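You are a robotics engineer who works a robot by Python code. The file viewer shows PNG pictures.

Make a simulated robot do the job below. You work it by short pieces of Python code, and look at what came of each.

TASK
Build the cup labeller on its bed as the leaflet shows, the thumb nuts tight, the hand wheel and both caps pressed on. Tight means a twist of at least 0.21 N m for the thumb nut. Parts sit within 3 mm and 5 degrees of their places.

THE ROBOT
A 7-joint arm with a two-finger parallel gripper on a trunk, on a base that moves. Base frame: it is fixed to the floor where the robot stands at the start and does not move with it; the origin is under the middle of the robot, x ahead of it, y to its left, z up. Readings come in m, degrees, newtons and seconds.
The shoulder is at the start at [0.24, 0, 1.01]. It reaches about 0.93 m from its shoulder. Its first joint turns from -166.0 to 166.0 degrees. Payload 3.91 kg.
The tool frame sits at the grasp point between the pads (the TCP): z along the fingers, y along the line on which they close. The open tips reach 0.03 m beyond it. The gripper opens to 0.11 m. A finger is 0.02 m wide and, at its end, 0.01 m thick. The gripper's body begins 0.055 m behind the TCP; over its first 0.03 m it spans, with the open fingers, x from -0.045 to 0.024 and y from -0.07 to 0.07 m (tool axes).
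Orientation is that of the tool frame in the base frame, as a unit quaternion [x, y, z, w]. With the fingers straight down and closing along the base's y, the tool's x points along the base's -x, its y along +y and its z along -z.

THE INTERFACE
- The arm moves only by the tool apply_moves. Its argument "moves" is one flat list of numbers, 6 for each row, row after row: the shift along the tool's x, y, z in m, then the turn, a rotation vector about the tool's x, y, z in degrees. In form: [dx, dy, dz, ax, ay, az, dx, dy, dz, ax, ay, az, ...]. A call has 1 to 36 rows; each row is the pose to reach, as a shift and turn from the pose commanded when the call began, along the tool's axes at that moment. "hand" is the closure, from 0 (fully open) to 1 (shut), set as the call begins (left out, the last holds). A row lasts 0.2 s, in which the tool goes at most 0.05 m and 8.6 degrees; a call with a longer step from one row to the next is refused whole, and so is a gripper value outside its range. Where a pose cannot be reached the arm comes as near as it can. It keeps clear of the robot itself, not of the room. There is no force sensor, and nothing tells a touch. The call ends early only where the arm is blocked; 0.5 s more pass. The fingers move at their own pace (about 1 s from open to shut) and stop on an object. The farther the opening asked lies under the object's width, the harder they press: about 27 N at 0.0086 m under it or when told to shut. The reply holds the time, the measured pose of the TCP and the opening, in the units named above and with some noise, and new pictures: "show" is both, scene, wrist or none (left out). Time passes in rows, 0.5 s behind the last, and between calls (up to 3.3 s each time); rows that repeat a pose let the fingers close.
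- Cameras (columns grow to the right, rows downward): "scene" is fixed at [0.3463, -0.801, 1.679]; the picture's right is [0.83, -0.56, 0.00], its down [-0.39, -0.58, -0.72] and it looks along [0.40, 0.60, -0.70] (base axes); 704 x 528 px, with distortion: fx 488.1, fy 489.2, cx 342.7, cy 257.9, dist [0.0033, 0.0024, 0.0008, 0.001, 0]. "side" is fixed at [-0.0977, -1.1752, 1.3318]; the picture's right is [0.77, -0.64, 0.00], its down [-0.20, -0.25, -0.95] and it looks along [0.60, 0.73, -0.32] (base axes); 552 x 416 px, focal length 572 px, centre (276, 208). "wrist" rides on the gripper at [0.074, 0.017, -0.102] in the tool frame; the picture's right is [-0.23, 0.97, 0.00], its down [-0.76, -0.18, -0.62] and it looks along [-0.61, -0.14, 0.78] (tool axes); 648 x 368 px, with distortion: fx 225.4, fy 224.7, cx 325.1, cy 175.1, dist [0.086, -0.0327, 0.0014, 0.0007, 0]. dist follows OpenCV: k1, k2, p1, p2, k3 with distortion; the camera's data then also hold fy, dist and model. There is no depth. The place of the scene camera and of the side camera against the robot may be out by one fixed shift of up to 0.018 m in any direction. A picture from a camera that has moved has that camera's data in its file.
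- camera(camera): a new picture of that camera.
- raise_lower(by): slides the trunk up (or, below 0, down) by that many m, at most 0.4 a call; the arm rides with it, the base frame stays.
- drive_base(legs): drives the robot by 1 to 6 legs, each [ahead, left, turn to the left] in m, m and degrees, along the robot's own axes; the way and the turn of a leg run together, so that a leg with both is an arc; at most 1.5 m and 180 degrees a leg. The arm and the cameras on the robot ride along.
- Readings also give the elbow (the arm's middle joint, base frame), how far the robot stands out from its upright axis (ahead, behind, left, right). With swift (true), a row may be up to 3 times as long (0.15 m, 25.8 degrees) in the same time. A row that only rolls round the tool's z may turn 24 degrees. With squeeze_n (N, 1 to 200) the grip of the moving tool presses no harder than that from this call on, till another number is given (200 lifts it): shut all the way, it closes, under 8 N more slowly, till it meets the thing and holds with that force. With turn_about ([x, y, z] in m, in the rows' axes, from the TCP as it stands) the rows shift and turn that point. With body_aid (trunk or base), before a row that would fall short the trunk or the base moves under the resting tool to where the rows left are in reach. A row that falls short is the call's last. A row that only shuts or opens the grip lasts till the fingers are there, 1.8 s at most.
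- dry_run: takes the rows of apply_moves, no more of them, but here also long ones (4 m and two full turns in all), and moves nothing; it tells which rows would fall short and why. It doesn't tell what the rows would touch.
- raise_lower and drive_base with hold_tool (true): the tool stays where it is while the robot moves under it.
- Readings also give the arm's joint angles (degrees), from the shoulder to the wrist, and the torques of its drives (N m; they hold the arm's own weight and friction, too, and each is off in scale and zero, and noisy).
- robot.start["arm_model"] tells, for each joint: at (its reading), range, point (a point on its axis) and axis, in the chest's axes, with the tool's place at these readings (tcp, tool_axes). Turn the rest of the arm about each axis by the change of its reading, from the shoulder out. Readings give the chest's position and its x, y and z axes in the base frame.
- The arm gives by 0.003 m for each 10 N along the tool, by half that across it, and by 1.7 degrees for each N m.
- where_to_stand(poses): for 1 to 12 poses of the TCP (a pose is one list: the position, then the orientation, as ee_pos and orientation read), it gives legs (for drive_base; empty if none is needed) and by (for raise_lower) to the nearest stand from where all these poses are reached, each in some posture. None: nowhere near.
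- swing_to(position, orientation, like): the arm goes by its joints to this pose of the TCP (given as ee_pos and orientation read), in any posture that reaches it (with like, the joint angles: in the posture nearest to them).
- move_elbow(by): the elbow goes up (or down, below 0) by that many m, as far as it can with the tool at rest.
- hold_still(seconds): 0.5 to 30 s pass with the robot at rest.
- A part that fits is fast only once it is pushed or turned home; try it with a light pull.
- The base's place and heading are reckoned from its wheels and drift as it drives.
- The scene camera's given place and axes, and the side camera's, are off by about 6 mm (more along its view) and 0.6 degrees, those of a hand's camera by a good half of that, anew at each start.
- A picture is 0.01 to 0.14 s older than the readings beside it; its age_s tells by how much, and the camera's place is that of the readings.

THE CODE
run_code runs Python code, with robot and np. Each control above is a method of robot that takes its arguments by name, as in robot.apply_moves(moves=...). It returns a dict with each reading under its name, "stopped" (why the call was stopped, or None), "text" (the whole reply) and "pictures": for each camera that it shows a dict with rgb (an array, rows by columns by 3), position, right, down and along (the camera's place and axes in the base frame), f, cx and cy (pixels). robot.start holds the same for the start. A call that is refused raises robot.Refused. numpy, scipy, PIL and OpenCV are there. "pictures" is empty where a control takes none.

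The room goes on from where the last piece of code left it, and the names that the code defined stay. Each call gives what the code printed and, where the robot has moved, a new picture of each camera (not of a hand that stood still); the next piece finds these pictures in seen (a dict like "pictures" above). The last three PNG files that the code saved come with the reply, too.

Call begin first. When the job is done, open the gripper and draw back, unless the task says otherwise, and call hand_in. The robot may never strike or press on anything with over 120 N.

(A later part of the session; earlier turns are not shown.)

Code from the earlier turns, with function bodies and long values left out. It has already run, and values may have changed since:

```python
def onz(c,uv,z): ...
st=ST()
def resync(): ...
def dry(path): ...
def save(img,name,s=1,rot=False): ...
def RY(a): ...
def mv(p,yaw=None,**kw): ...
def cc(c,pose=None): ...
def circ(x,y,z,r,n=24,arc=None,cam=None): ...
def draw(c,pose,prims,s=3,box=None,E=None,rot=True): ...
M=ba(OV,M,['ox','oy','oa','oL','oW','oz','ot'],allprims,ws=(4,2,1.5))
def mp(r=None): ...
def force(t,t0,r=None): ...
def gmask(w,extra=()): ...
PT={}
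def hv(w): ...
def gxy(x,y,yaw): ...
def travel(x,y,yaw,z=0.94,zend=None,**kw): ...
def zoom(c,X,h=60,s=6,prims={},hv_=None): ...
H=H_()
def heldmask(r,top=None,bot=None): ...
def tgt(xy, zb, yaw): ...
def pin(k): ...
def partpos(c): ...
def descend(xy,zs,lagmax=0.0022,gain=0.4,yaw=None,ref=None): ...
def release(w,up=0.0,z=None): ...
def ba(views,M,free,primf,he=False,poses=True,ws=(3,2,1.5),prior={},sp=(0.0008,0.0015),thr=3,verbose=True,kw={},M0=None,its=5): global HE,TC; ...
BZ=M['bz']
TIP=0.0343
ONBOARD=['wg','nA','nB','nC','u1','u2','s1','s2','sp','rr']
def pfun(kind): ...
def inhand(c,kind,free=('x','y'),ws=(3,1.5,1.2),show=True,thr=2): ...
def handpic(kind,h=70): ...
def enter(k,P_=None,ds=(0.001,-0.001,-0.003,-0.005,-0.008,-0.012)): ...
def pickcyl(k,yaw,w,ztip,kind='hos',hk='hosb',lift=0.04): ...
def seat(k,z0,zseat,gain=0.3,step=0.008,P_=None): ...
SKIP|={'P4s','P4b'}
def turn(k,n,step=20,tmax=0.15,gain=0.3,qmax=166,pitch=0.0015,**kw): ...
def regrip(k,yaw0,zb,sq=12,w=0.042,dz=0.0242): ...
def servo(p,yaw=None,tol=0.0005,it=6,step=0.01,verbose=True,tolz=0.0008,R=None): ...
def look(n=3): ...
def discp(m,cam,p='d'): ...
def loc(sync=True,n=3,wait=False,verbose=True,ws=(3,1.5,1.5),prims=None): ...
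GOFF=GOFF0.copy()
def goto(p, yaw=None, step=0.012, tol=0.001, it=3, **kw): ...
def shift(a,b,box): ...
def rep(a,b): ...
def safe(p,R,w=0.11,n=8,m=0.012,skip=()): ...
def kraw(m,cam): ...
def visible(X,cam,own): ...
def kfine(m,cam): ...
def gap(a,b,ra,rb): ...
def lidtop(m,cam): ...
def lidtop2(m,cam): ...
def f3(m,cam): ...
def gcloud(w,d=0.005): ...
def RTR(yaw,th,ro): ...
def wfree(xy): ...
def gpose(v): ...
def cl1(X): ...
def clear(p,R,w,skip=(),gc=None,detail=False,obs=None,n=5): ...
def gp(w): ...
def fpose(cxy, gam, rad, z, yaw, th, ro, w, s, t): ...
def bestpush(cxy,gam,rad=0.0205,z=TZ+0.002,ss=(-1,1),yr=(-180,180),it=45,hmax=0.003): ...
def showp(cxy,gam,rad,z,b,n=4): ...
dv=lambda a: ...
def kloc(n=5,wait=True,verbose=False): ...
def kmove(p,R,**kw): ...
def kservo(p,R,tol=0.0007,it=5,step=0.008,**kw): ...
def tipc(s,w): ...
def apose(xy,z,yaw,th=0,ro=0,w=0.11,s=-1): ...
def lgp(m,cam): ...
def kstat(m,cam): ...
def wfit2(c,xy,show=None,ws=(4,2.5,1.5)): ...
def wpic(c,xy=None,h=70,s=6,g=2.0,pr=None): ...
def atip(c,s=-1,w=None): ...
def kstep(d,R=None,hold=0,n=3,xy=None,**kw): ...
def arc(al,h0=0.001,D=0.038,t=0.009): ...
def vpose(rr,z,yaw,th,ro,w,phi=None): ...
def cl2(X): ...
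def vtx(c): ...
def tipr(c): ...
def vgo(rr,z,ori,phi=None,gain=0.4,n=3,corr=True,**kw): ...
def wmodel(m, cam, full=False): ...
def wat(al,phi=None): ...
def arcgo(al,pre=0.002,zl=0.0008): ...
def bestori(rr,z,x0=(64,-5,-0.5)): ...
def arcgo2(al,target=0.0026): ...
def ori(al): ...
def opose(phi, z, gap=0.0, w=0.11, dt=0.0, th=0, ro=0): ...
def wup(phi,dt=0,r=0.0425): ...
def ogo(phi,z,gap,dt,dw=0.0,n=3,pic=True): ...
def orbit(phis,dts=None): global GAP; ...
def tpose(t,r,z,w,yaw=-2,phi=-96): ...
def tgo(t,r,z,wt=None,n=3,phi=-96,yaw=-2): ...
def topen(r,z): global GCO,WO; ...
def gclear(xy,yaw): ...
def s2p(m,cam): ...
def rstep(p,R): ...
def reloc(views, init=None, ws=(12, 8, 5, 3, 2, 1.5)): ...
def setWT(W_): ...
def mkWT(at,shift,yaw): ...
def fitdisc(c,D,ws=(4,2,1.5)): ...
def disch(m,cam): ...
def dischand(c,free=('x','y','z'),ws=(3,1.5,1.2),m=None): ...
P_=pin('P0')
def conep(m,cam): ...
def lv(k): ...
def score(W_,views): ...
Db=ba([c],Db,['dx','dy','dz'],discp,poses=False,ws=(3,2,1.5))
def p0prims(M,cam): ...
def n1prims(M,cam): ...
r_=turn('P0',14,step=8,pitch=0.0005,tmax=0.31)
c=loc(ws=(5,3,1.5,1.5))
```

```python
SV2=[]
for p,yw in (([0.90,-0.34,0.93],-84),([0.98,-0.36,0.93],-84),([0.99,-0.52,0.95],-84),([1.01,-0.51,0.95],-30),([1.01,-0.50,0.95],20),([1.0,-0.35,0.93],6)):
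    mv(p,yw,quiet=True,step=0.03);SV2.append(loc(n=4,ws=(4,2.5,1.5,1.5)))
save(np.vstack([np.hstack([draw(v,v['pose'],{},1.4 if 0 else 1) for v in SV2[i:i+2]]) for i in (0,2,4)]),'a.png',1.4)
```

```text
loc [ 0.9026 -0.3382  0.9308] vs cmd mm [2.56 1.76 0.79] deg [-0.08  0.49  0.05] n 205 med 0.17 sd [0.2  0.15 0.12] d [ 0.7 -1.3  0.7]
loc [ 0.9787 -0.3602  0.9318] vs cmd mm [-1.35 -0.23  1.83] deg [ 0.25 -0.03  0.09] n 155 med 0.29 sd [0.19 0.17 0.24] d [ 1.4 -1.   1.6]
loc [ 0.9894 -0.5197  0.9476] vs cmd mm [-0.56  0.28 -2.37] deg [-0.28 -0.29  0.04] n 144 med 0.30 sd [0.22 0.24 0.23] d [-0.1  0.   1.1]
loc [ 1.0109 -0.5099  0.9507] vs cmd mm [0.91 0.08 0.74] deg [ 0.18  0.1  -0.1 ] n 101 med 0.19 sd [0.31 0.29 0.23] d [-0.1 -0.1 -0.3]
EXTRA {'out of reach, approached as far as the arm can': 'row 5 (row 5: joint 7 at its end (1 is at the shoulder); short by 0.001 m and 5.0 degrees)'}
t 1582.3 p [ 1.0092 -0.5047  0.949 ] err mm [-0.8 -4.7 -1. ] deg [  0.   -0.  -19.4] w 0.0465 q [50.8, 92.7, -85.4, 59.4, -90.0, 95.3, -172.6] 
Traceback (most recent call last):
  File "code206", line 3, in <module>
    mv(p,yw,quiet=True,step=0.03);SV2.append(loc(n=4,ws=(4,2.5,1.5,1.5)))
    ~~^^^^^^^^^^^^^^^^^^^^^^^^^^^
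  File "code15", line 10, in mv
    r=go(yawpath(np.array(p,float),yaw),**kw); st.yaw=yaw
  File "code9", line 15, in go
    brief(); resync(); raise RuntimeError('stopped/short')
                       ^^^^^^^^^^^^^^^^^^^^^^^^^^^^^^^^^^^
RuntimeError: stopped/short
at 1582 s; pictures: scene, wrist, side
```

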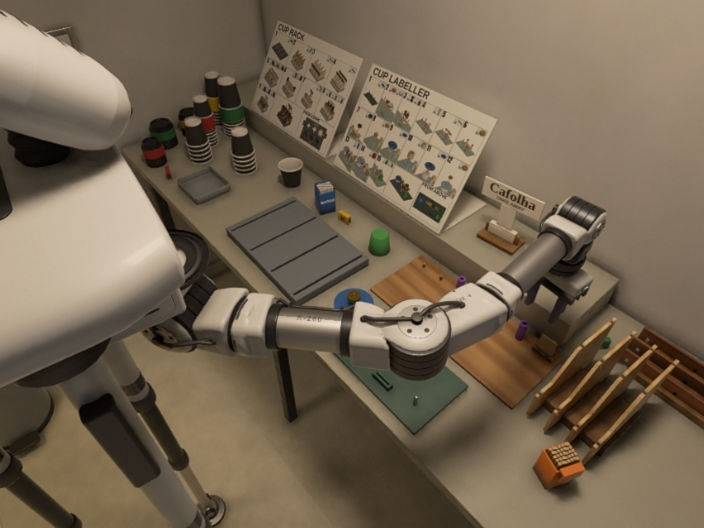

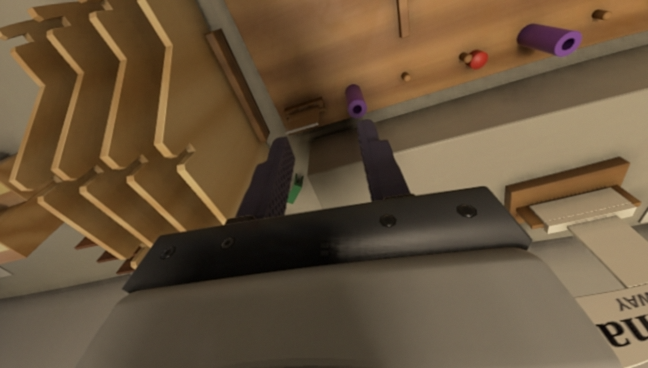

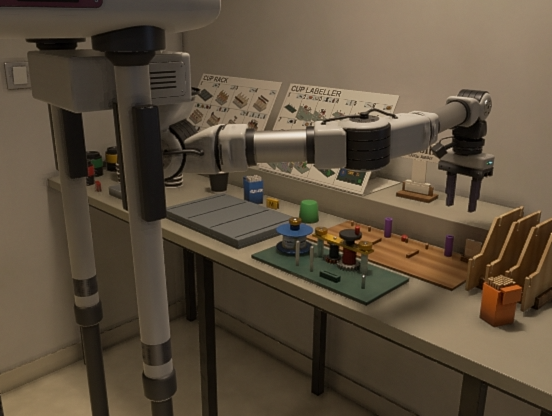

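```python
for p,yw in (([1.01,-0.52,0.95],-10),([1.0,-0.35,0.93],-10)):
    mv(p,yw,quiet=True,step=0.03);SV2.append(loc(n=4,ws=(4,2.5,1.5,1.5)))
print(st.r['joint angles'])
save(np.vstack([np.hstack([draw(v,v['pose'],{},1) for v in SV2[i:i+2]]) for i in (0,2,4)]),'a.png',1.5)
```

```text
loc [ 1.0117 -0.5186  0.952 ] vs cmd mm [1.74 1.44 1.98] deg [0.14 0.03 0.08] n 101 med 0.18 sd [0.31 0.32 0.39] d [-0.6  0.3  0.3]
loc [ 1.0016 -0.3492  0.9275] vs cmd mm [ 1.61  0.79 -2.45] deg [-0.34  0.09 -0.03] n 189 med 0.16 sd [0.2  0.19 0.16] d [ 2.7 -1.   0.3]
[45.9, 92.2, -86.6, 76.5, -88.8, 93.8, -140.1]
at 1585 s; pictures: scene, wrist, side, a.png
```

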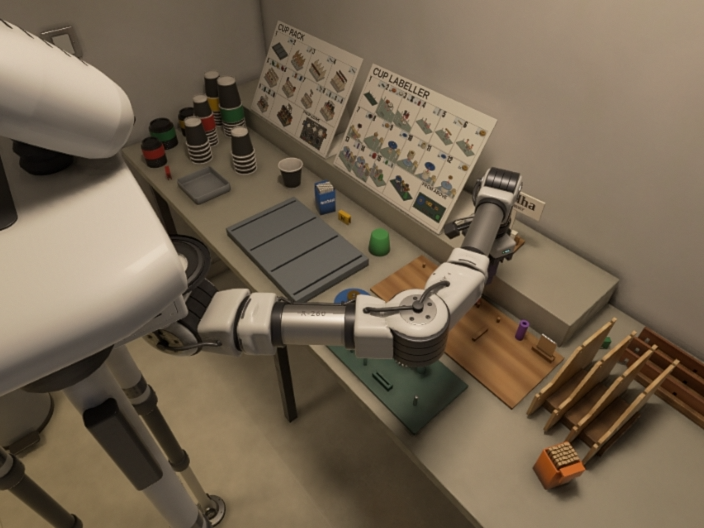

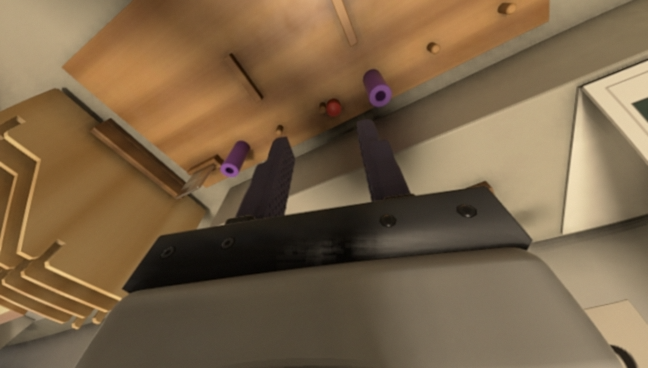

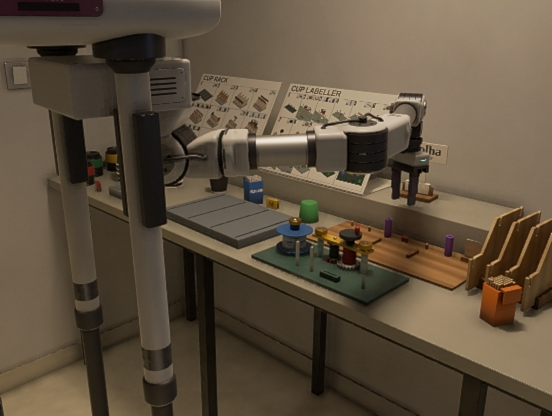

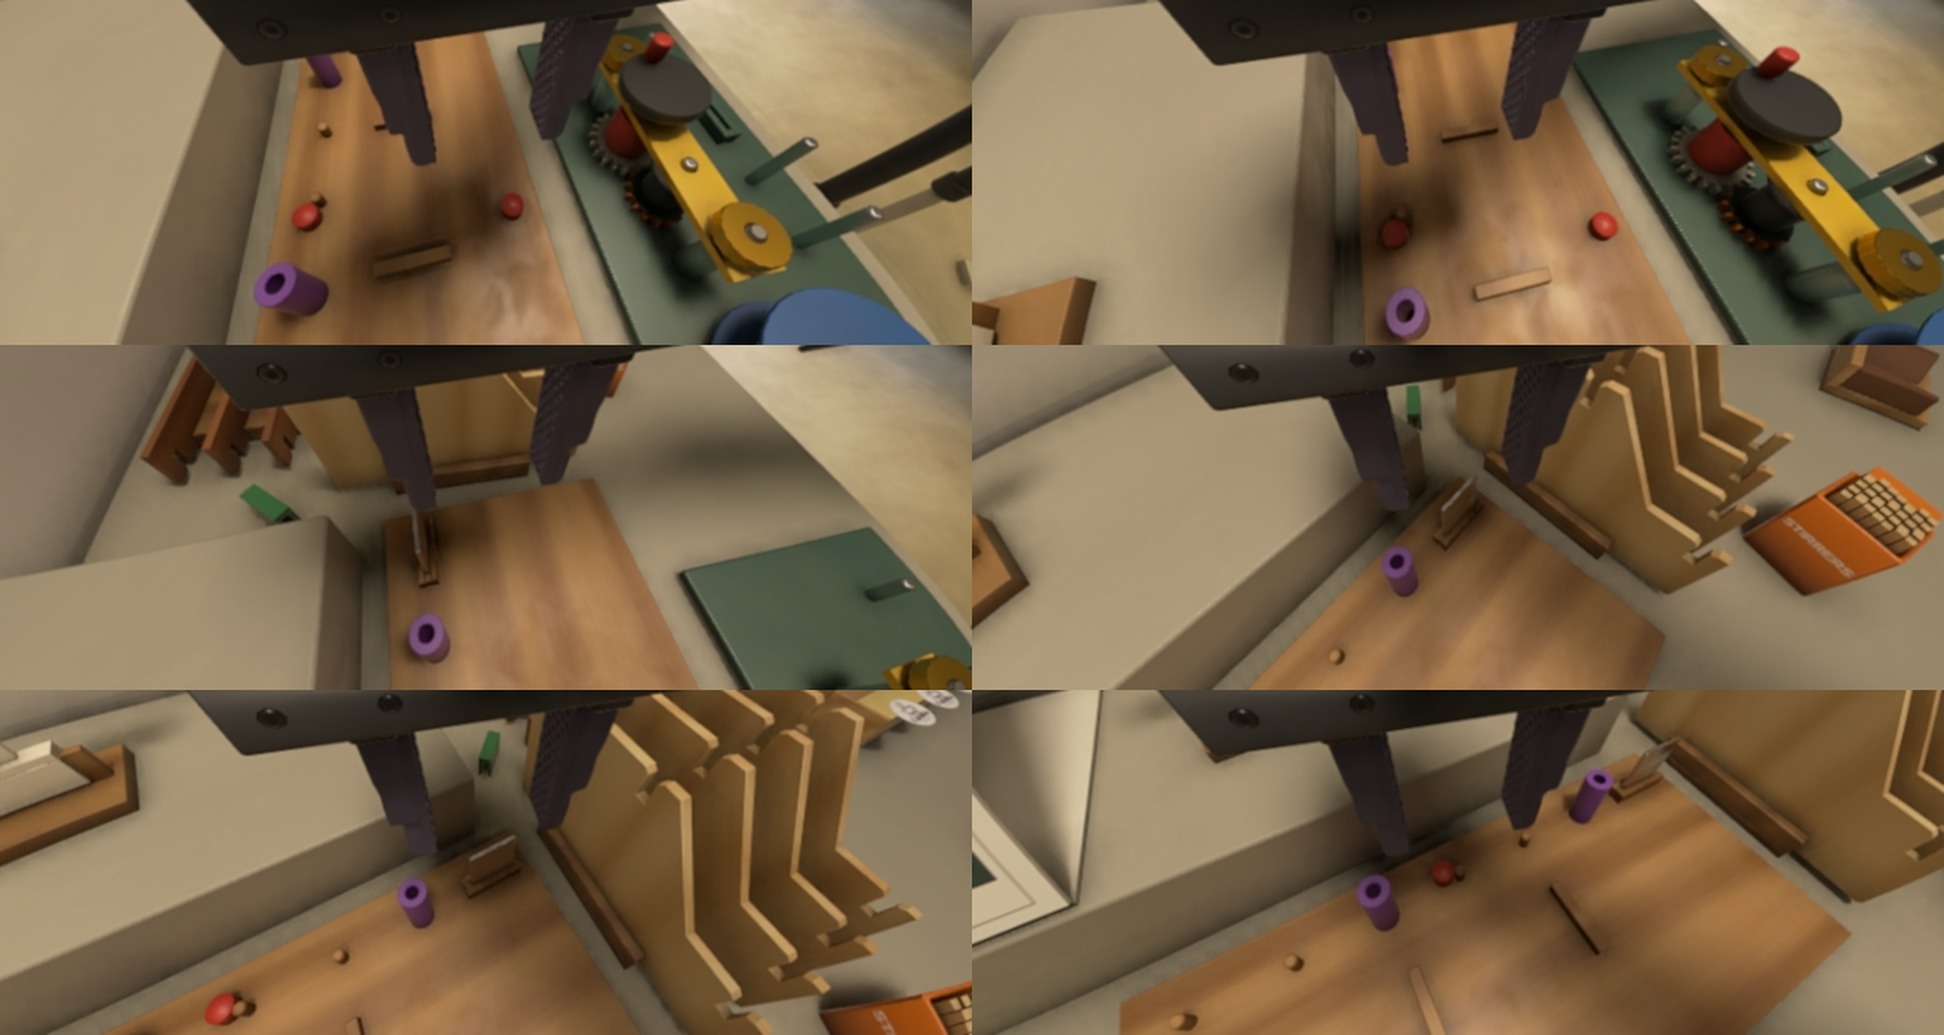

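```python
def px(i,x,y):
    x=x/1.5-648*(i%2);y=y/1.5-230*(i//2);return (647.5-x,229.5-y)
for i,pts,z in ((2,[(362,565),(360,680)],0.776),(2,[(328,518),(315,688)],0.85),(0,[(281,70),(226,343)],0.776),(0,[(222,45),(119,343)],0.85),(1,[(1307,52),(1283,343)],0.85)):
    print(i,z,[onz(cc(SV2[i]),px(i,*p),z).round(4) for p in pts])
save(np.vstack([np.hstack([zoom(SV2[i],[1.035,-0.545,0.805],40,6,{},40) for i in (2,3,4)]),np.hstack([zoom(SV2[i],[1.02,-0.352,0.79],20,12,{},20) for i in (0,1,5)]),np.hstack([zoom(SV2[0],[0.881,-0.338,0.79],20,12,{},20),zoom(SV2[1],[0.881,-0.338,0.79],20,12,{},20),zoom(SV2[4],[1.02,-0.352,0.79],20,12,{},20)])]),'a.png')
```

```text
2 0.776 [array([ 1.0831, -0.5345,  0.776 ]), array([ 1.0758, -0.4638,  0.776 ])]
2 0.85 [array([ 1.0843, -0.54  ,  0.85  ]), array([ 1.0752, -0.4572,  0.85  ])]
0 0.776 [array([ 1.0798, -0.4996,  0.776 ]), array([ 1.0573, -0.2868,  0.776 ])]
0 0.85 [array([ 1.0781, -0.459 ,  0.85  ]), array([ 1.0594, -0.2837,  0.85  ])]
1 0.85 [array([ 1.0767, -0.4673,  0.85  ]), array([ 1.0598, -0.2957,  0.85  ])]
at 1585 s; pictures: a.png
```

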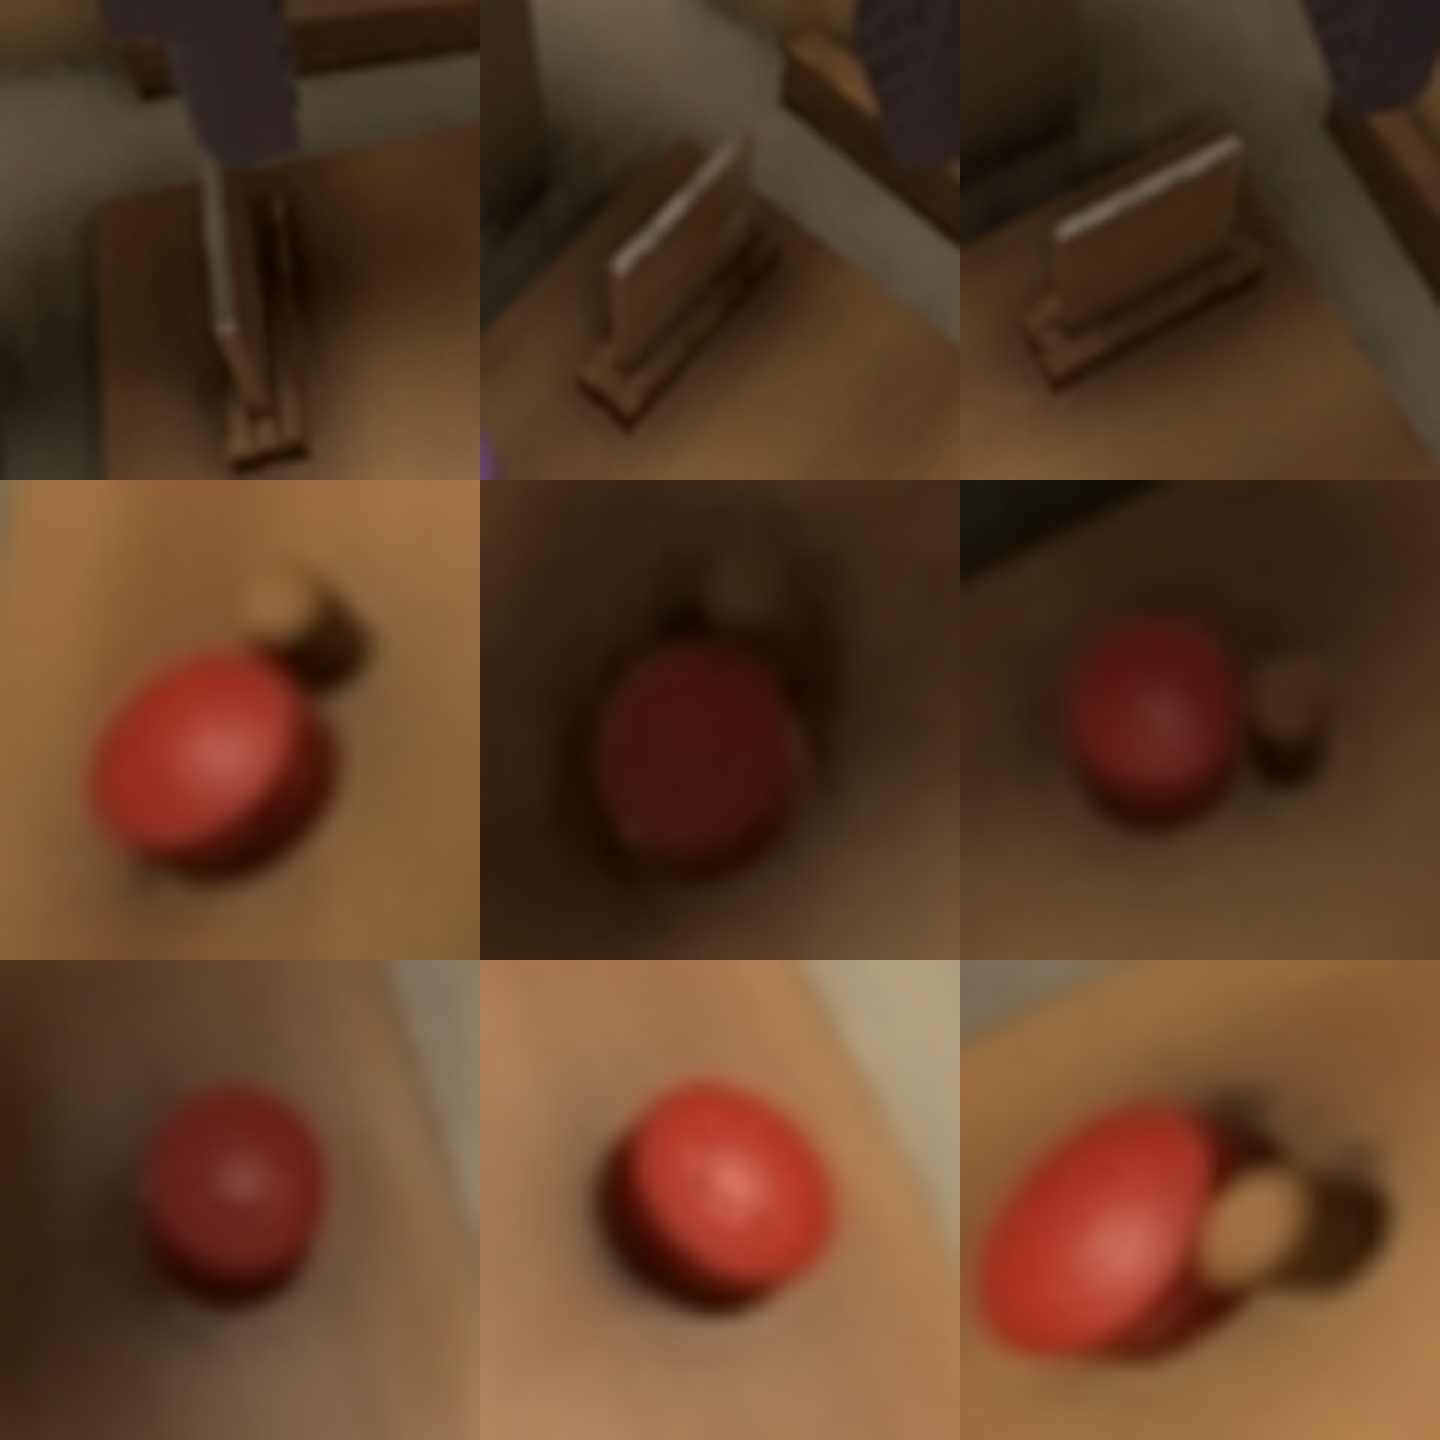

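```python
mv([0.995,-0.31,0.94],-84,quiet=True,hand=hv(0.034));st.mask=gmask(st.r['width'])
c=pickcyl('u1',-84,0.034,0.811,lift=0.045);print(H.off,H.m)
```

```text
t 1588.6 p [ 1.0063 -0.303   0.8938] err mm [-4.2  0.3  1.7] deg [0.1 0.1 0.3] w 0.0344 q [41.6, 90.9, -90.1, 76.3, -89.1, 90.1, -62.1] 
loc [ 1.0068 -0.3042  0.8922] vs cmd mm [-3.6  -0.87  0.11] deg [-0.1  -0.04  0.32] n 69 med 0.40 sd [0.24 0.43 0.31] d [-0.  -1.1 -0.1]
u1 n 65 med px 0.16 x=1.0100(0.05) y=-0.3004(0.06)
servo 5 err [-0.13 -1.65  1.64] [ 0.08 -0.12 -0.  ] n 50 med 0.42 d [ 0.7 -0.2  1.3]
u1 n 58 med px 0.09 x=1.0098(0.05) y=-0.3017(0.05)
SERVO GUARD 1 [ 1.3919 -2.9872 -0.1014] [-0.598   0.8761 -0.6533] [-0.05, 19.87, 7.39, 0.91, -0.17, -0.05, -0.05]
Traceback (most recent call last):
  File "code209", line 2, in <module>
    c=pickcyl('u1',-84,0.034,0.811,lift=0.045);print(H.off,H.m)
  File "code45", line 6, in pickcyl
    c=approach(k,yaw,w,ztip,kind=kind)
  File "code38", line 30, in approach
    c=servo([*gxy(m['x'],m['y'],yaw),ztip+TIP],tol=0.0007,step=0.006);return c
  File "code69", line 10, in servo
    st.c=c;st.p=p-acc;print('SERVO GUARD',i,e*1e3,acc*1e3,st.r['joint torques']);raise RuntimeError('servo guard')
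                                                                                 ^^^^^^^^^^^^^^^^^^^^^^^^^^^^^^^^^
RuntimeError: servo guard
at 1595 s; pictures: scene, wrist, side, a.png
```

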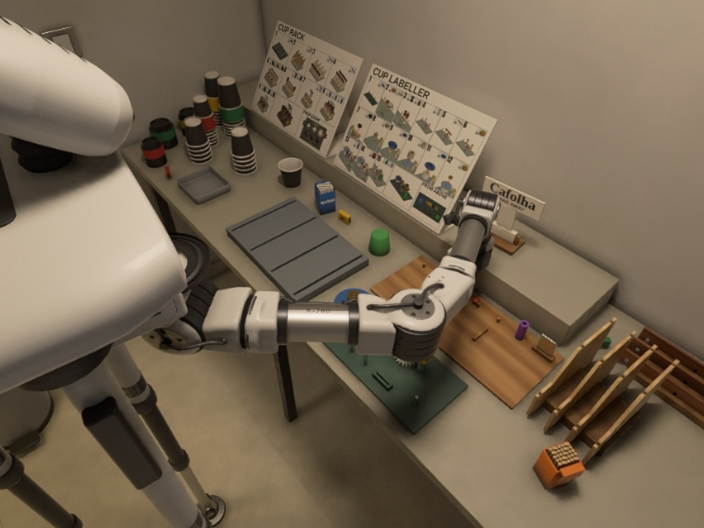

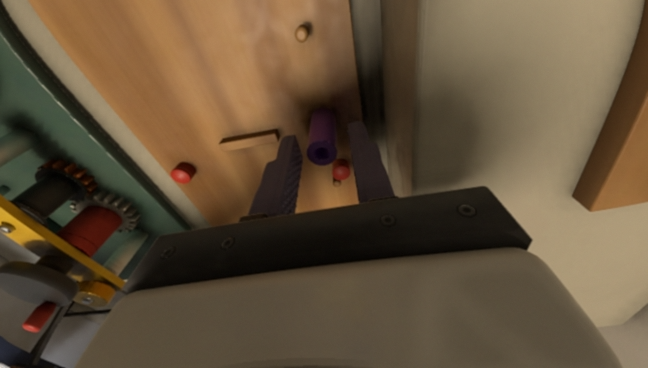

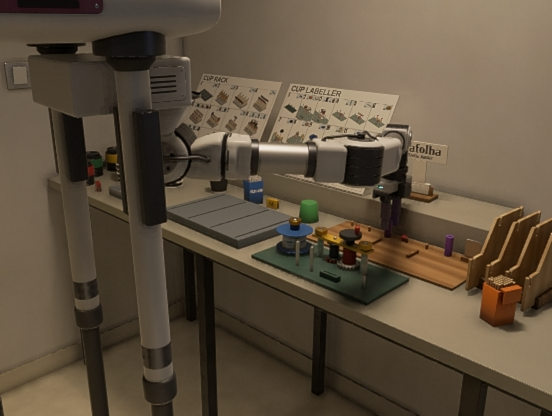

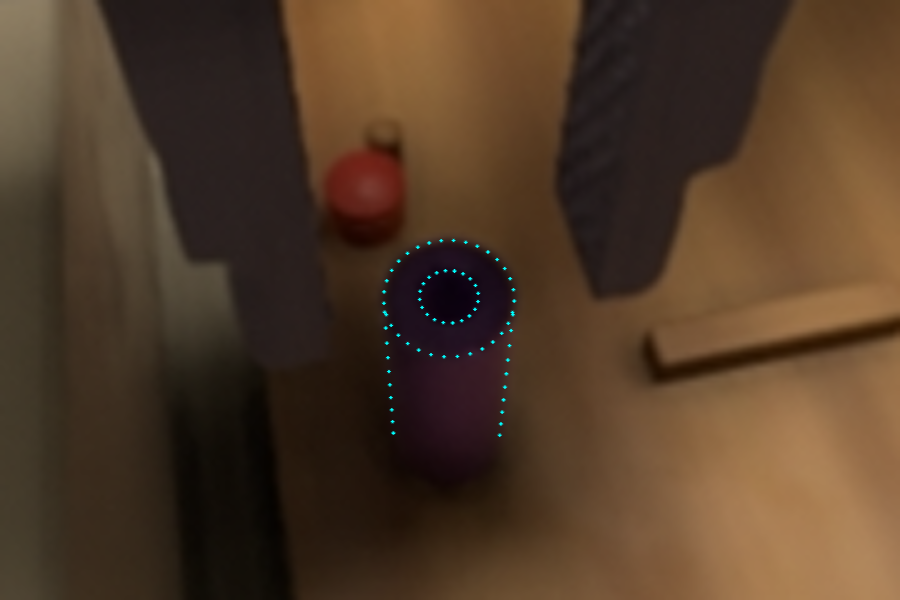

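```python
def relservo(m,pf,yaw,ztip,tol=0.0007,it=5,step=0.006,ws=(4,2,1.5),verbose=True,lim=0.005):
    for i in range(it+1):
        c=look();m=ba([c],m,['x','y'],pf,poses=False,ws=ws,thr=2,verbose=False)
        T=np.r_[gxy(m['x'],m['y'],yaw),ztip+TIP];e=T-c['tool'][0]
        if verbose: print('rel',np.round(e*1e3,2),'n',ba.n,'med %.2f'%ba.med,'part %.4f %.4f'%(m['x'],m['y']))
        if np.abs(e).max()<tol or i==it: break
        assert np.abs(e[:2]).max()<lim
        g=1 if np.abs(e).max()>0.003 else 0.8
        st.p,st.R=c['tool'][0].copy(),c['tool'][1].copy() if 0 else st.R
        mv(c['tool'][0]+g*e,yaw,quiet=True,step=step,hold=1)
    st.c=c;return c,m
print(st.p,mp()[0]);p_=mp()[0];c=look();print(c['tool'][0],mp()[0])
resync();st.R=RY(-84)
c,m=relservo(dict(PT['u1']),pfun('hos'),-84,0.811)
```

```text
[ 1.0102 -0.3042  0.846 ] [ 1.0109 -0.3047  0.845 ]
[ 1.0115 -0.3057  0.8459] [ 1.0108 -0.3047  0.845 ]
rel [-1.1   3.2  -0.51] n 68 med 0.24 part 1.0107 -0.3008
rel [ 0.42 -0.91 -0.74] n 70 med 0.23 part 1.0108 -0.2997
rel [-0.54 -0.21  1.16] n 71 med 0.27 part 1.0109 -0.3010
rel [ 0.15  1.02 -0.26] n 70 med 0.19 part 1.0116 -0.3012
rel [ 1.21  0.37 -0.18] n 69 med 0.23 part 1.0110 -0.3001
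rel [-0.5  -0.91 -1.4 ] n 72 med 0.21 part 1.0101 -0.2995
at 1601 s; pictures: scene, wrist, side
```

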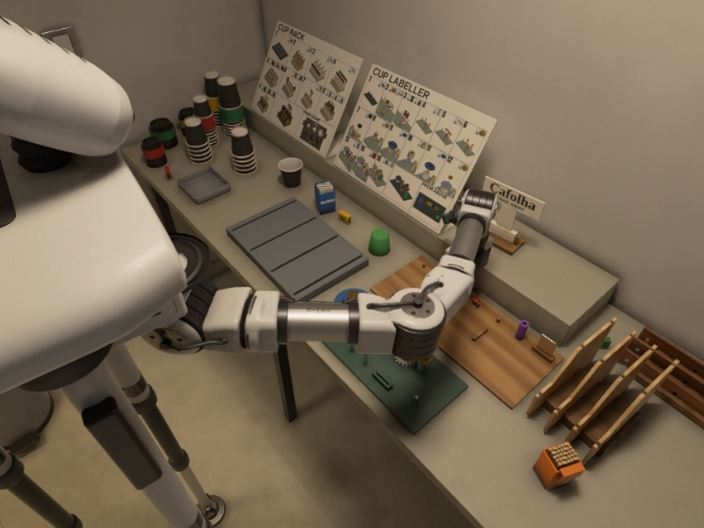

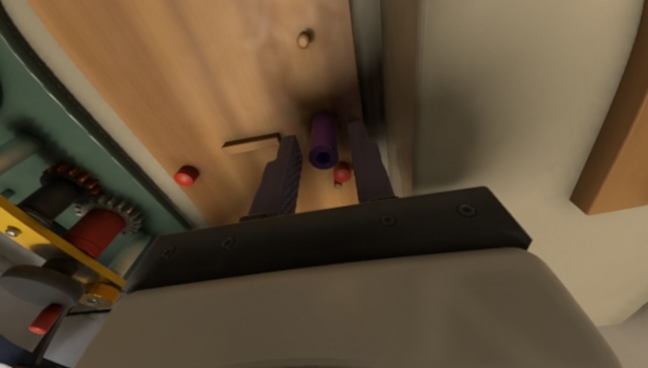

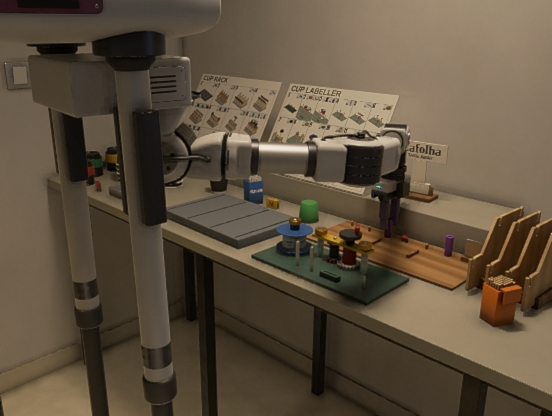

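```python
def gripup(k,m,lift=0.045,hk='hosb',**kw):
    mv(st.p,hand=1,hold=5,quiet=True,**kw);st.mask=gmask(st.r['width']);c=look(5)
    H.k=k;H.dz=c['tool'][0][2]-PT[k]['z'];H.w=st.r['width'];H.h=PT[k]['H'];H.m=None;print('w',H.w,'dz',H.dz);inhand(c,hk,('x','y'))
    t0=np.array(st.r['joint torques']);p=c['tool'][0].copy();st.p=p.copy()
    mv(p+[0,0,0.006],step=0.003,quiet=True);print('F',force(st.r['joint torques'],t0)[:3].round(1))
    mv(p+[0,0,lift],step=0.008,quiet=True);c=look(5);m=inhand(c,hk,('x','y','tx','ty'));save(handpic(hk,55),'b.png');print(H.off);return c
c=gripup('u1',m)
```

```text
w 0.0177 dz 0.013881245731812486
n 31 med px 0.25 x=-0.0009(0.07) y=0.0005(0.10)
F [ 0.   0.9 -0. ]
n 47 med px 0.31 x=-0.0007(0.08) y=0.0003(0.10) tx=0.0001(0.13) ty=0.0001(0.14)
[0.0006 0.0004 0.0139]
at 1607 s; pictures: scene, wrist, side, b.png
```

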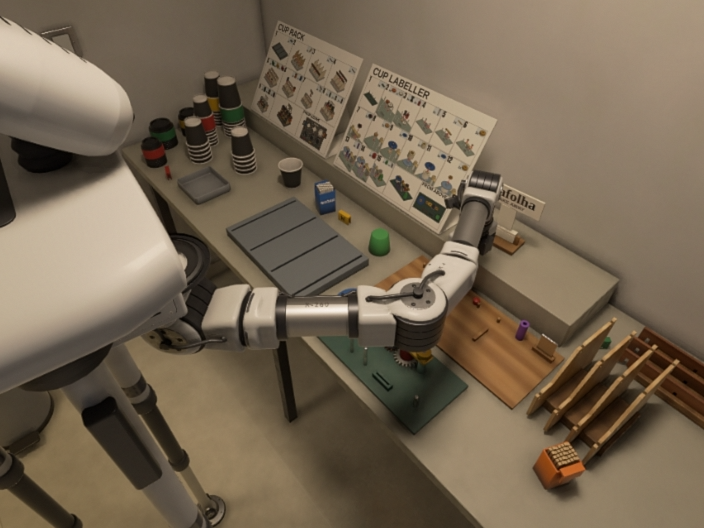

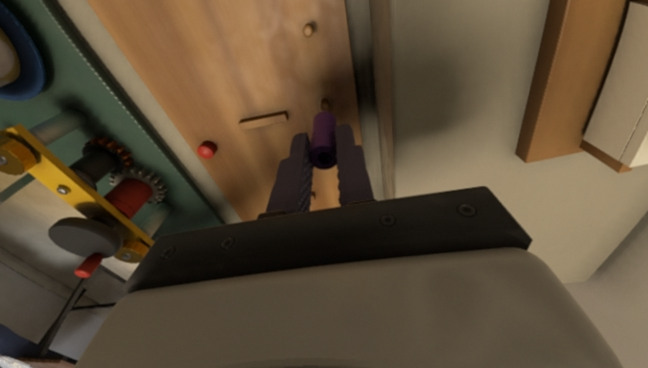

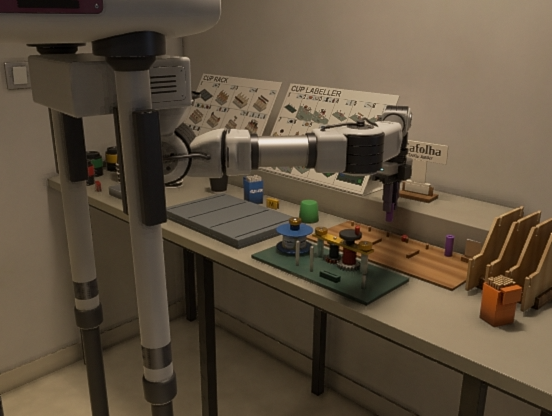

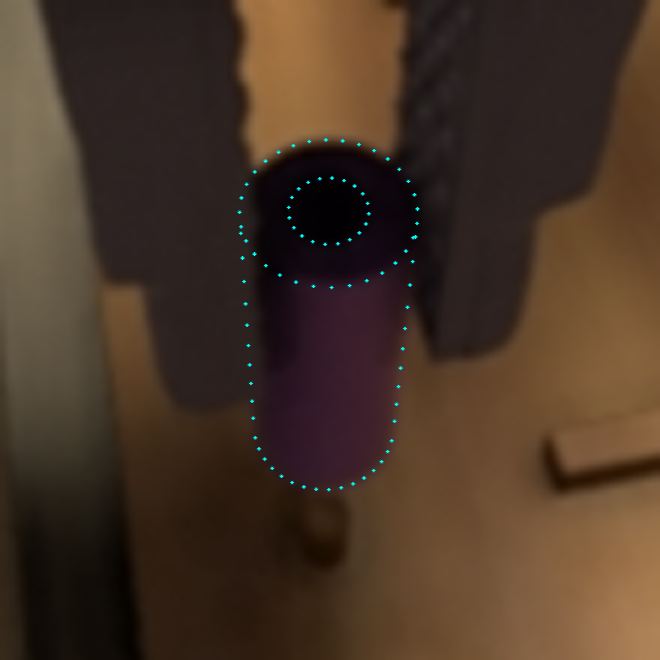

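```python
st.prims=n1prims
heldmask(0.0105);P5=pin('P5');T=tgt(P5,P5[2]+0.02,-84)
mv([st.p[0],st.p[1],0.975],quiet=True,step=0.02);travel(T[0],T[1],-84,z=0.975,zend=T[2],step=0.03);c=loc(ws=(5,3,1.5,1.5))
off=H.off.copy();inhand(c,'hosb',('x','y','tx','ty'));print((H.off-off)*1e3);save(handpic('hosb',55),'b.png');H.off=(H.off+off)/2
c=servo(tgt(P5,P5[2]+0.003,-84),tol=0.0004);print((partpos(c)-P5)*1e3)
save(draw(c,c['pose'],n1prims(M,c['pose'][0]),2,E=c['E']),'a.png')
ok=enter('P5')
```

```text
t 1611.7 p [ 0.6999 -0.3029  0.9324] err mm [ 2.1 -5.2  1.9] deg [-0.3  0.5  0.1] w 0.0177 q [77.3, 93.0, -81.4, 140.5, -81.2, 93.6, -33.1] 
loc [ 0.7007 -0.3019  0.9322] vs cmd mm [ 2.84 -4.13  1.79] deg [-0.23  0.4   0.25] n 165 med 0.21 sd [0.14 0.16 0.19] d [-0.2 -0.4  0.4]
n 45 med px 0.26 x=-0.0007(0.07) y=0.0002(0.11) tx=-0.0002(0.12) ty=-0.0003(0.15)
[ 0.2959 -0.5442  0.    ]
servo 2 err [ 0.36  0.   -0.61] [-0.09 -0.32 -0.28] n 153 med 0.17 d [-0.4 -1.  -0.1]
[ 0.7137 -0.0998  2.387 ]
cmd 61.0 is 61.9 lag 0.9 xy [0.2  0.29] F [0.2 0.1 0.4] n 154
cmd 59.0 is 59.4 lag 0.4 xy [-0.61 -0.46] F [0.5 0.  1.1] n 150
cmd 57.0 is 58.6 lag 1.6 xy [-0.38 -0.11] F [-0.3 -0.1  3. ] n 151
cmd 55.0 is 56.1 lag 1.1 xy [-0.27  0.07] F [-0.1 -0.3  0.1] n 148
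cmd 52.0 is 53.2 lag 1.2 xy [-0.24  0.1 ] F [0.5 0.4 1.2] n 149
cmd 48.0 is 49.1 lag 1.1 xy [-0.21  0.02] F [ 0.8 -0.2  1.1] n 140
at 1617 s; pictures: scene, wrist, side, b.png, a.png
```

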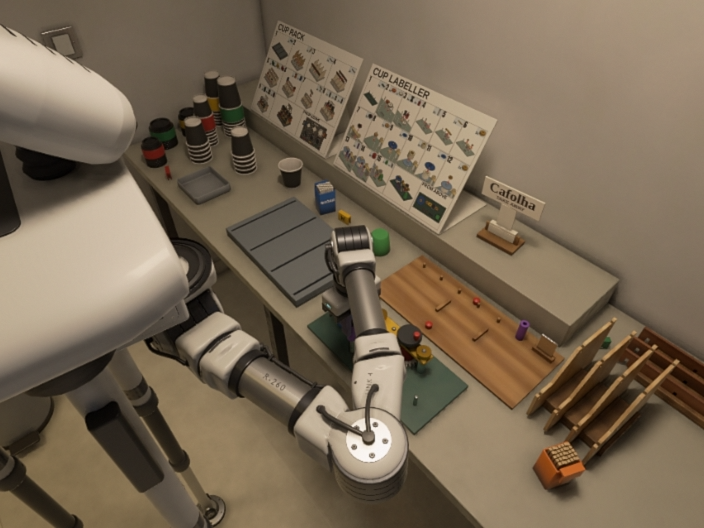

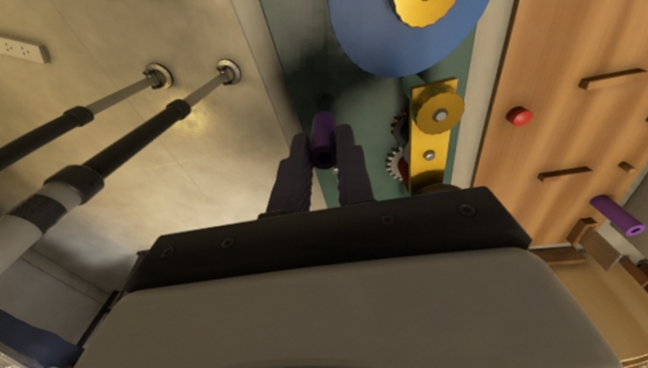

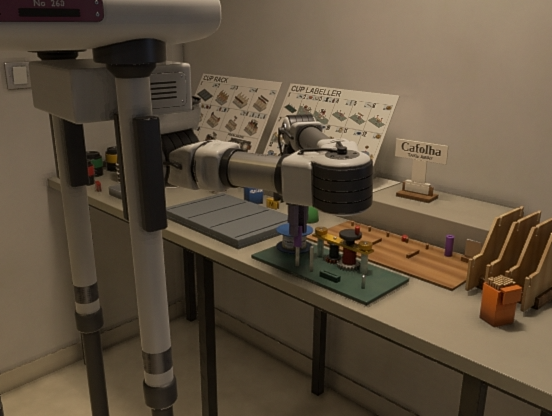

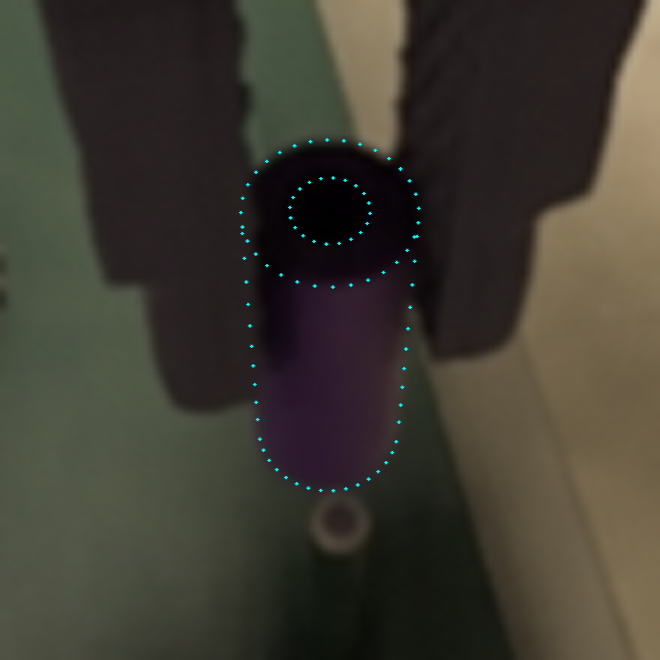

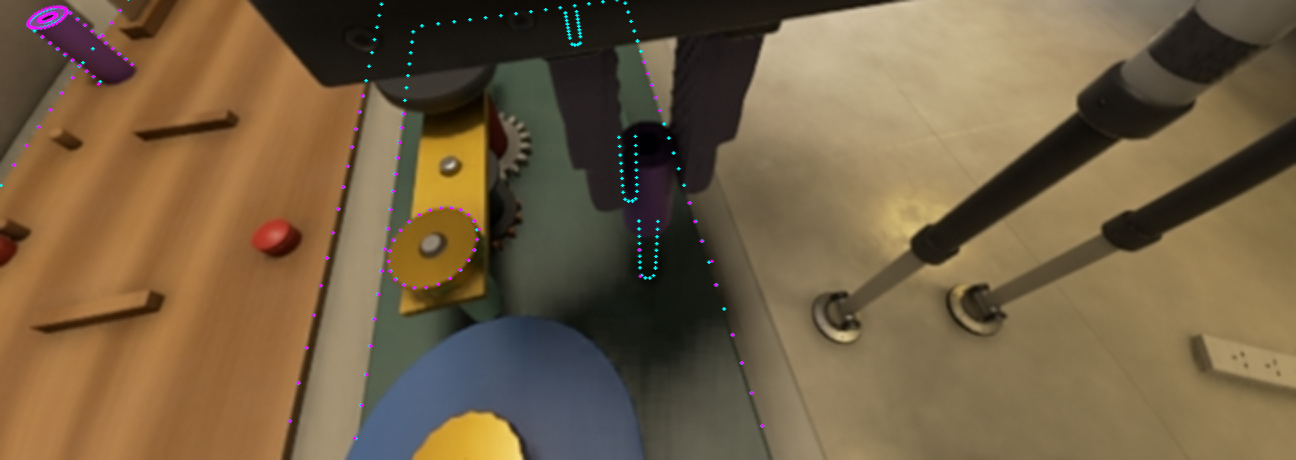

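```python
c=st.c
Dn=ba([c],Db,['dx','dy'],lambda m,cam:{k:v for k,v in discp(m,cam).items() if k in('df',)},poses=False,ws=(2,1.5));print([(Dn[k]-Db[k])*1e3 for k in('dx','dy','dz')])
def allp(M,cam):
    o=p0prims(M,cam);o['n0']=circ(M['P0x'],M['P0y'],BZ+0.0803,PT['nC']['r'],24);return o
st.prims=allp;SKIP.add('P5s');SKIP.add('P5b')
ok=seat('P5',BZ+0.042,BZ,step=0.006)
if ok: ok=descend(P5,BZ+np.array([-0.0015,-0.0025,-0.0035]),lagmax=0.0026,gain=0.2)
```

```text
n 11 med px 0.12 dx=0.7531(0.15) dy=-0.2239(0.12)
[np.float64(-0.9155554939950239), np.float64(0.1443205943792436), np.float64(0.0)]
cmd 42.0 is 41.4 lag -0.6 xy [-0.05 -0.26] F [ 0.9  0.5 -0.8] n 152
cmd 36.0 is 36.8 lag 0.8 xy [ 0.91 -0.4 ] F [-0.9 -0.8 -0. ] n 141
cmd 30.0 is 29.6 lag -0.4 xy [ 0.58 -0.64] F [-0.1  0.1 -0.5] n 120
cmd 24.0 is 24.3 lag 0.3 xy [-0.16  0.24] F [0.4 0.4 0.2] n 104
cmd 18.0 is 16.6 lag -1.4 xy [-0.6   1.21] F [ 2.4 -0.7  0.2] n 53
cmd 12.0 is 12.5 lag 0.5 xy [ 0.15 -0.08] F [ 1.6  1.  -0.6] n 95
cmd 6.0 is 7.5 lag 1.5 xy [ 0.11 -0.47] F [5.8 2.3 1.2] n 89
cmd 3.0 is 3.2 lag 0.2 xy [ 0.04 -0.27] F [5.9 2.1 1.2] n 91
cmd 1.0 is 1.9 lag 0.9 xy [ 0.05 -0.09] F [6.2 2.4 1.2] n 89
cmd -0.3 is 0.3 lag 0.6 xy [-0.02 -0.12] F [ 4.6  0.2 -0.8] n 88
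cmd -1.5 is -0.1 lag 1.4 xy [-0.12 -0.06] F [-2.7 -0.5  3.5] n 84
cmd -2.5 is -0.2 lag 2.3 xy [-0.09 -0.08] F [-2.3 -0.2  7.5] n 88
cmd -3.5 is -0.2 lag 3.3 xy [-0.12 -0.03] F [0.6 2.5 9.6] n 87
BLOCKED
at 1624 s; pictures: scene, wrist, side
```

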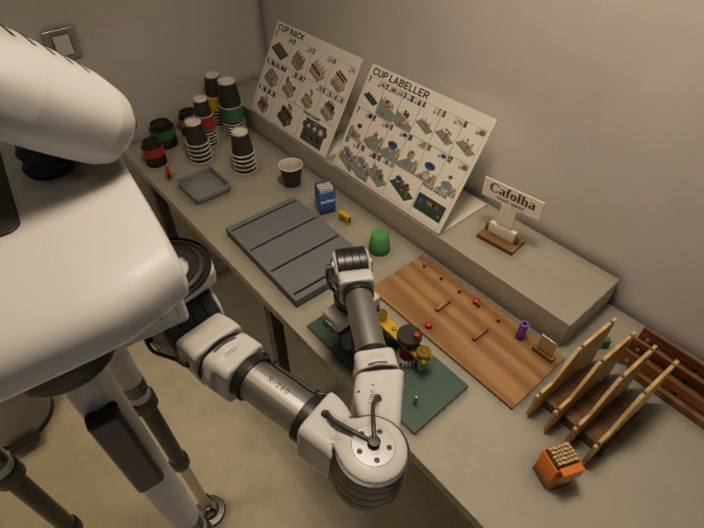

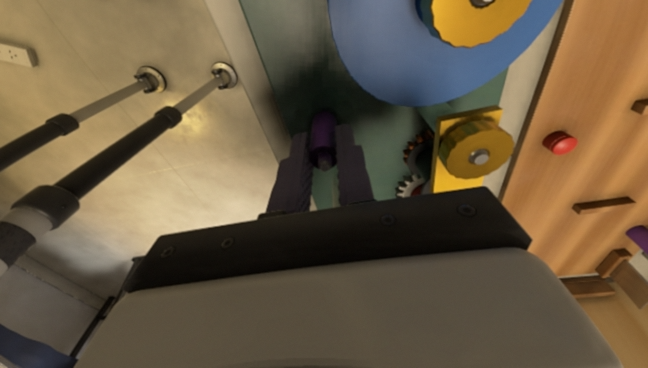

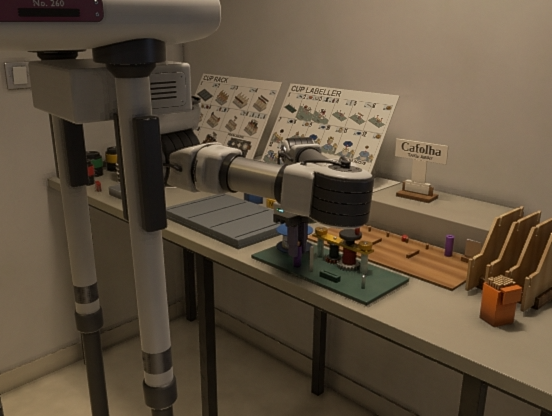

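```python
mv(st.p+[0,0,0.003],quiet=True);release(0.034,z=0.95);st.prims=n1prims
BV2=[loc(n=4)]
for p,yw in (([0.72,-0.37,0.94],-84),([0.71,-0.42,0.93],-84),([0.72,-0.40,0.93],-30),([0.74,-0.30,0.95],-30)):
    mv(p,yw,quiet=True,step=0.03);BV2.append(loc(n=4,ws=(4,2.5,1.5,1.5)))
print(st.r['elbow'])
save(np.hstack([zoom(v,[0.708,-0.405,BZ],50,4,{},50) for v in BV2[:4]]),'a.png')
```

```text
t 1628.0 p [ 0.6962 -0.2961  0.9499] err mm [-1.9  1.8 -0.1] deg [-0.4 -0.1 -0.2] w 0.0341 q [76.7, 93.5, -78.2, 140.9, -78.8, 94.9, -31.3] 
loc [ 0.6974 -0.2967  0.9491] vs cmd mm [-0.73  1.17 -0.87] deg [-0.16 -0.19 -0.22] n 187 med 0.17 sd [0.14 0.17 0.18] d [ 0.6 -1.4  0.3]
loc [ 0.7206 -0.3703  0.9393] vs cmd mm [ 0.63 -0.34 -0.71] deg [0.01 0.09 0.4 ] n 179 med 0.18 sd [0.19 0.25 0.21] d [0.4 0.2 0.2]
loc [ 0.7097 -0.4196  0.9304] vs cmd mm [-0.31  0.37  0.37] deg [-0.03  0.12 -0.09] n 75 med 0.18 sd [0.24 0.36 0.23] d [1.  0.4 0.3]
loc [ 0.7202 -0.4004  0.9305] vs cmd mm [ 0.22 -0.43  0.51] deg [-0.03  0.05 -0.14] n 101 med 0.17 sd [0.15 0.15 0.15] d [ 1.2 -0.1 -0.5]
loc [ 0.7412 -0.2996  0.9514] vs cmd mm [1.2  0.43 1.39] deg [-0.22 -0.01 -0.36] n 130 med 0.21 sd [0.23 0.22 0.17] d [ 0.4 -0.5 -0.5]
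[0.5522, -0.5929, 1.1065]
at 1633 s; pictures: scene, wrist, side, a.png
```

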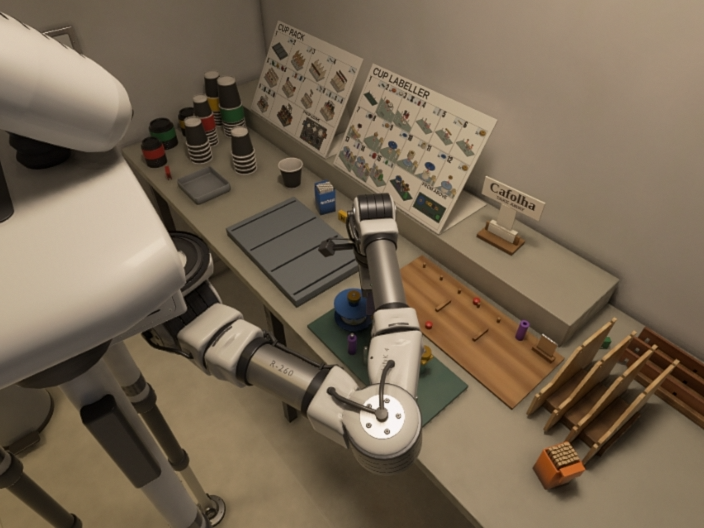

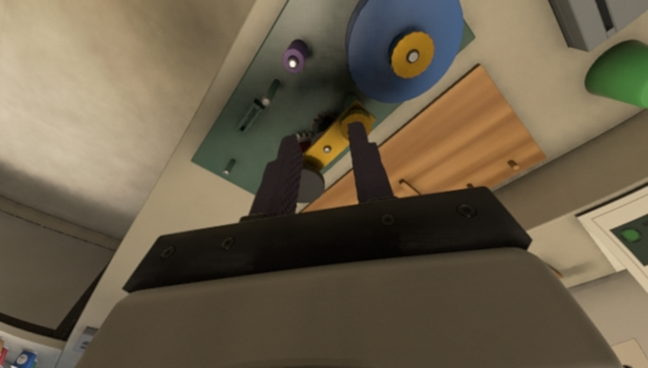

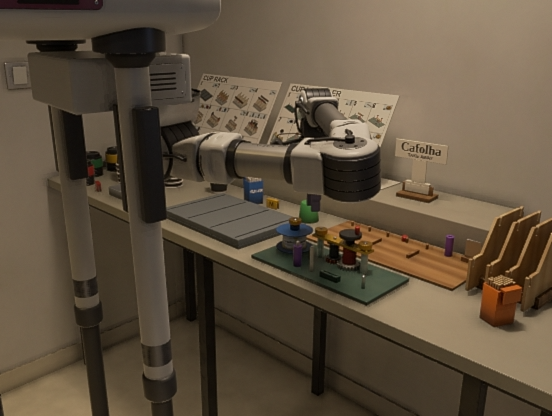

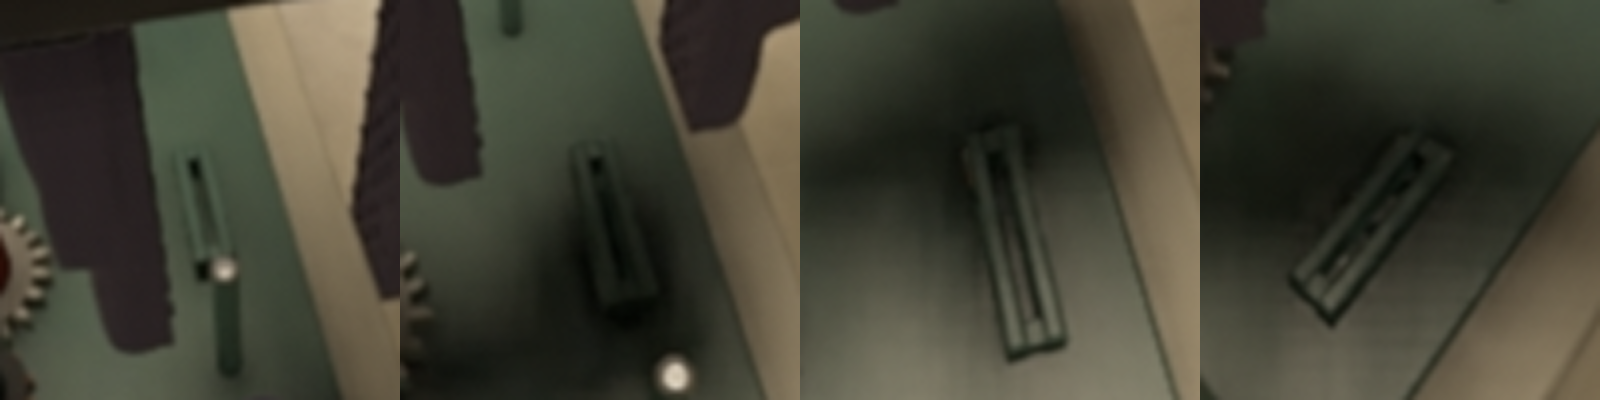

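```python
vs_=[BV2[0],BV2[4]]
Db=ba(vs_,Db,['dx','dy','dz'],lambda m,cam:{k:v for k,v in discp(m,cam).items() if k in('df','dn')},poses=False,ws=(2,1.5))
N0=ba(vs_,dict(PT['nC'],x=P_[0],y=P_[1],z=BZ+0.0803),['x','y','z'],pfun('o'),poses=False,ws=(2,1.5));print((N0['z']-BZ)*1e3)
def allp(M,cam):
    o=p0prims(M,cam);o['n0']=circ(N0['x'],N0['y'],N0['z'],PT['nC']['r'],24);return o
st.prims=allp
k='u2';m=dict(PT[k]);ONBOARD.remove(k)
travel(*gxy(m['x'],m['y'],-84),-84,z=0.95,zend=m['z']+TIP+0.02,hand=hv(0.034));st.mask=gmask(st.r['width'])
c,m=relservo(m,pfun('hos'),-84,m['z']+0.005,tol=0.001,it=3,ws=(6,3,1.5),lim=0.008,step=0.008)
save(zoom(c,[m['x'],m['y'],m['z']],90,5,pfun('hos')(m,c['pose'][0]),60),'a.png')
```

```text
n 56 med px 0.15 dx=0.7539(0.09) dy=-0.2244(0.06) dz=0.8525(0.18)
n 44 med px 0.17 x=0.7544(0.10) y=-0.2241(0.05) z=0.8662(0.28)
79.40872715963143
t 1636.7 p [ 1.0245 -0.4727  0.8872] err mm [-2.4  3.   0. ] deg [ 0.3 -0.2  0.3] w 0.0341 q [47.8, 88.7, -88.8, 59.4, -91.6, 90.1, -85.5] 
rel [  2.74  -3.39 -14.01] n 72 med 0.32 part 1.0278 -0.4745
rel [ 0.2   1.   -0.34] n 72 med 0.36 part 1.0283 -0.4745
at 1638 s; pictures: scene, wrist, side, a.png
```

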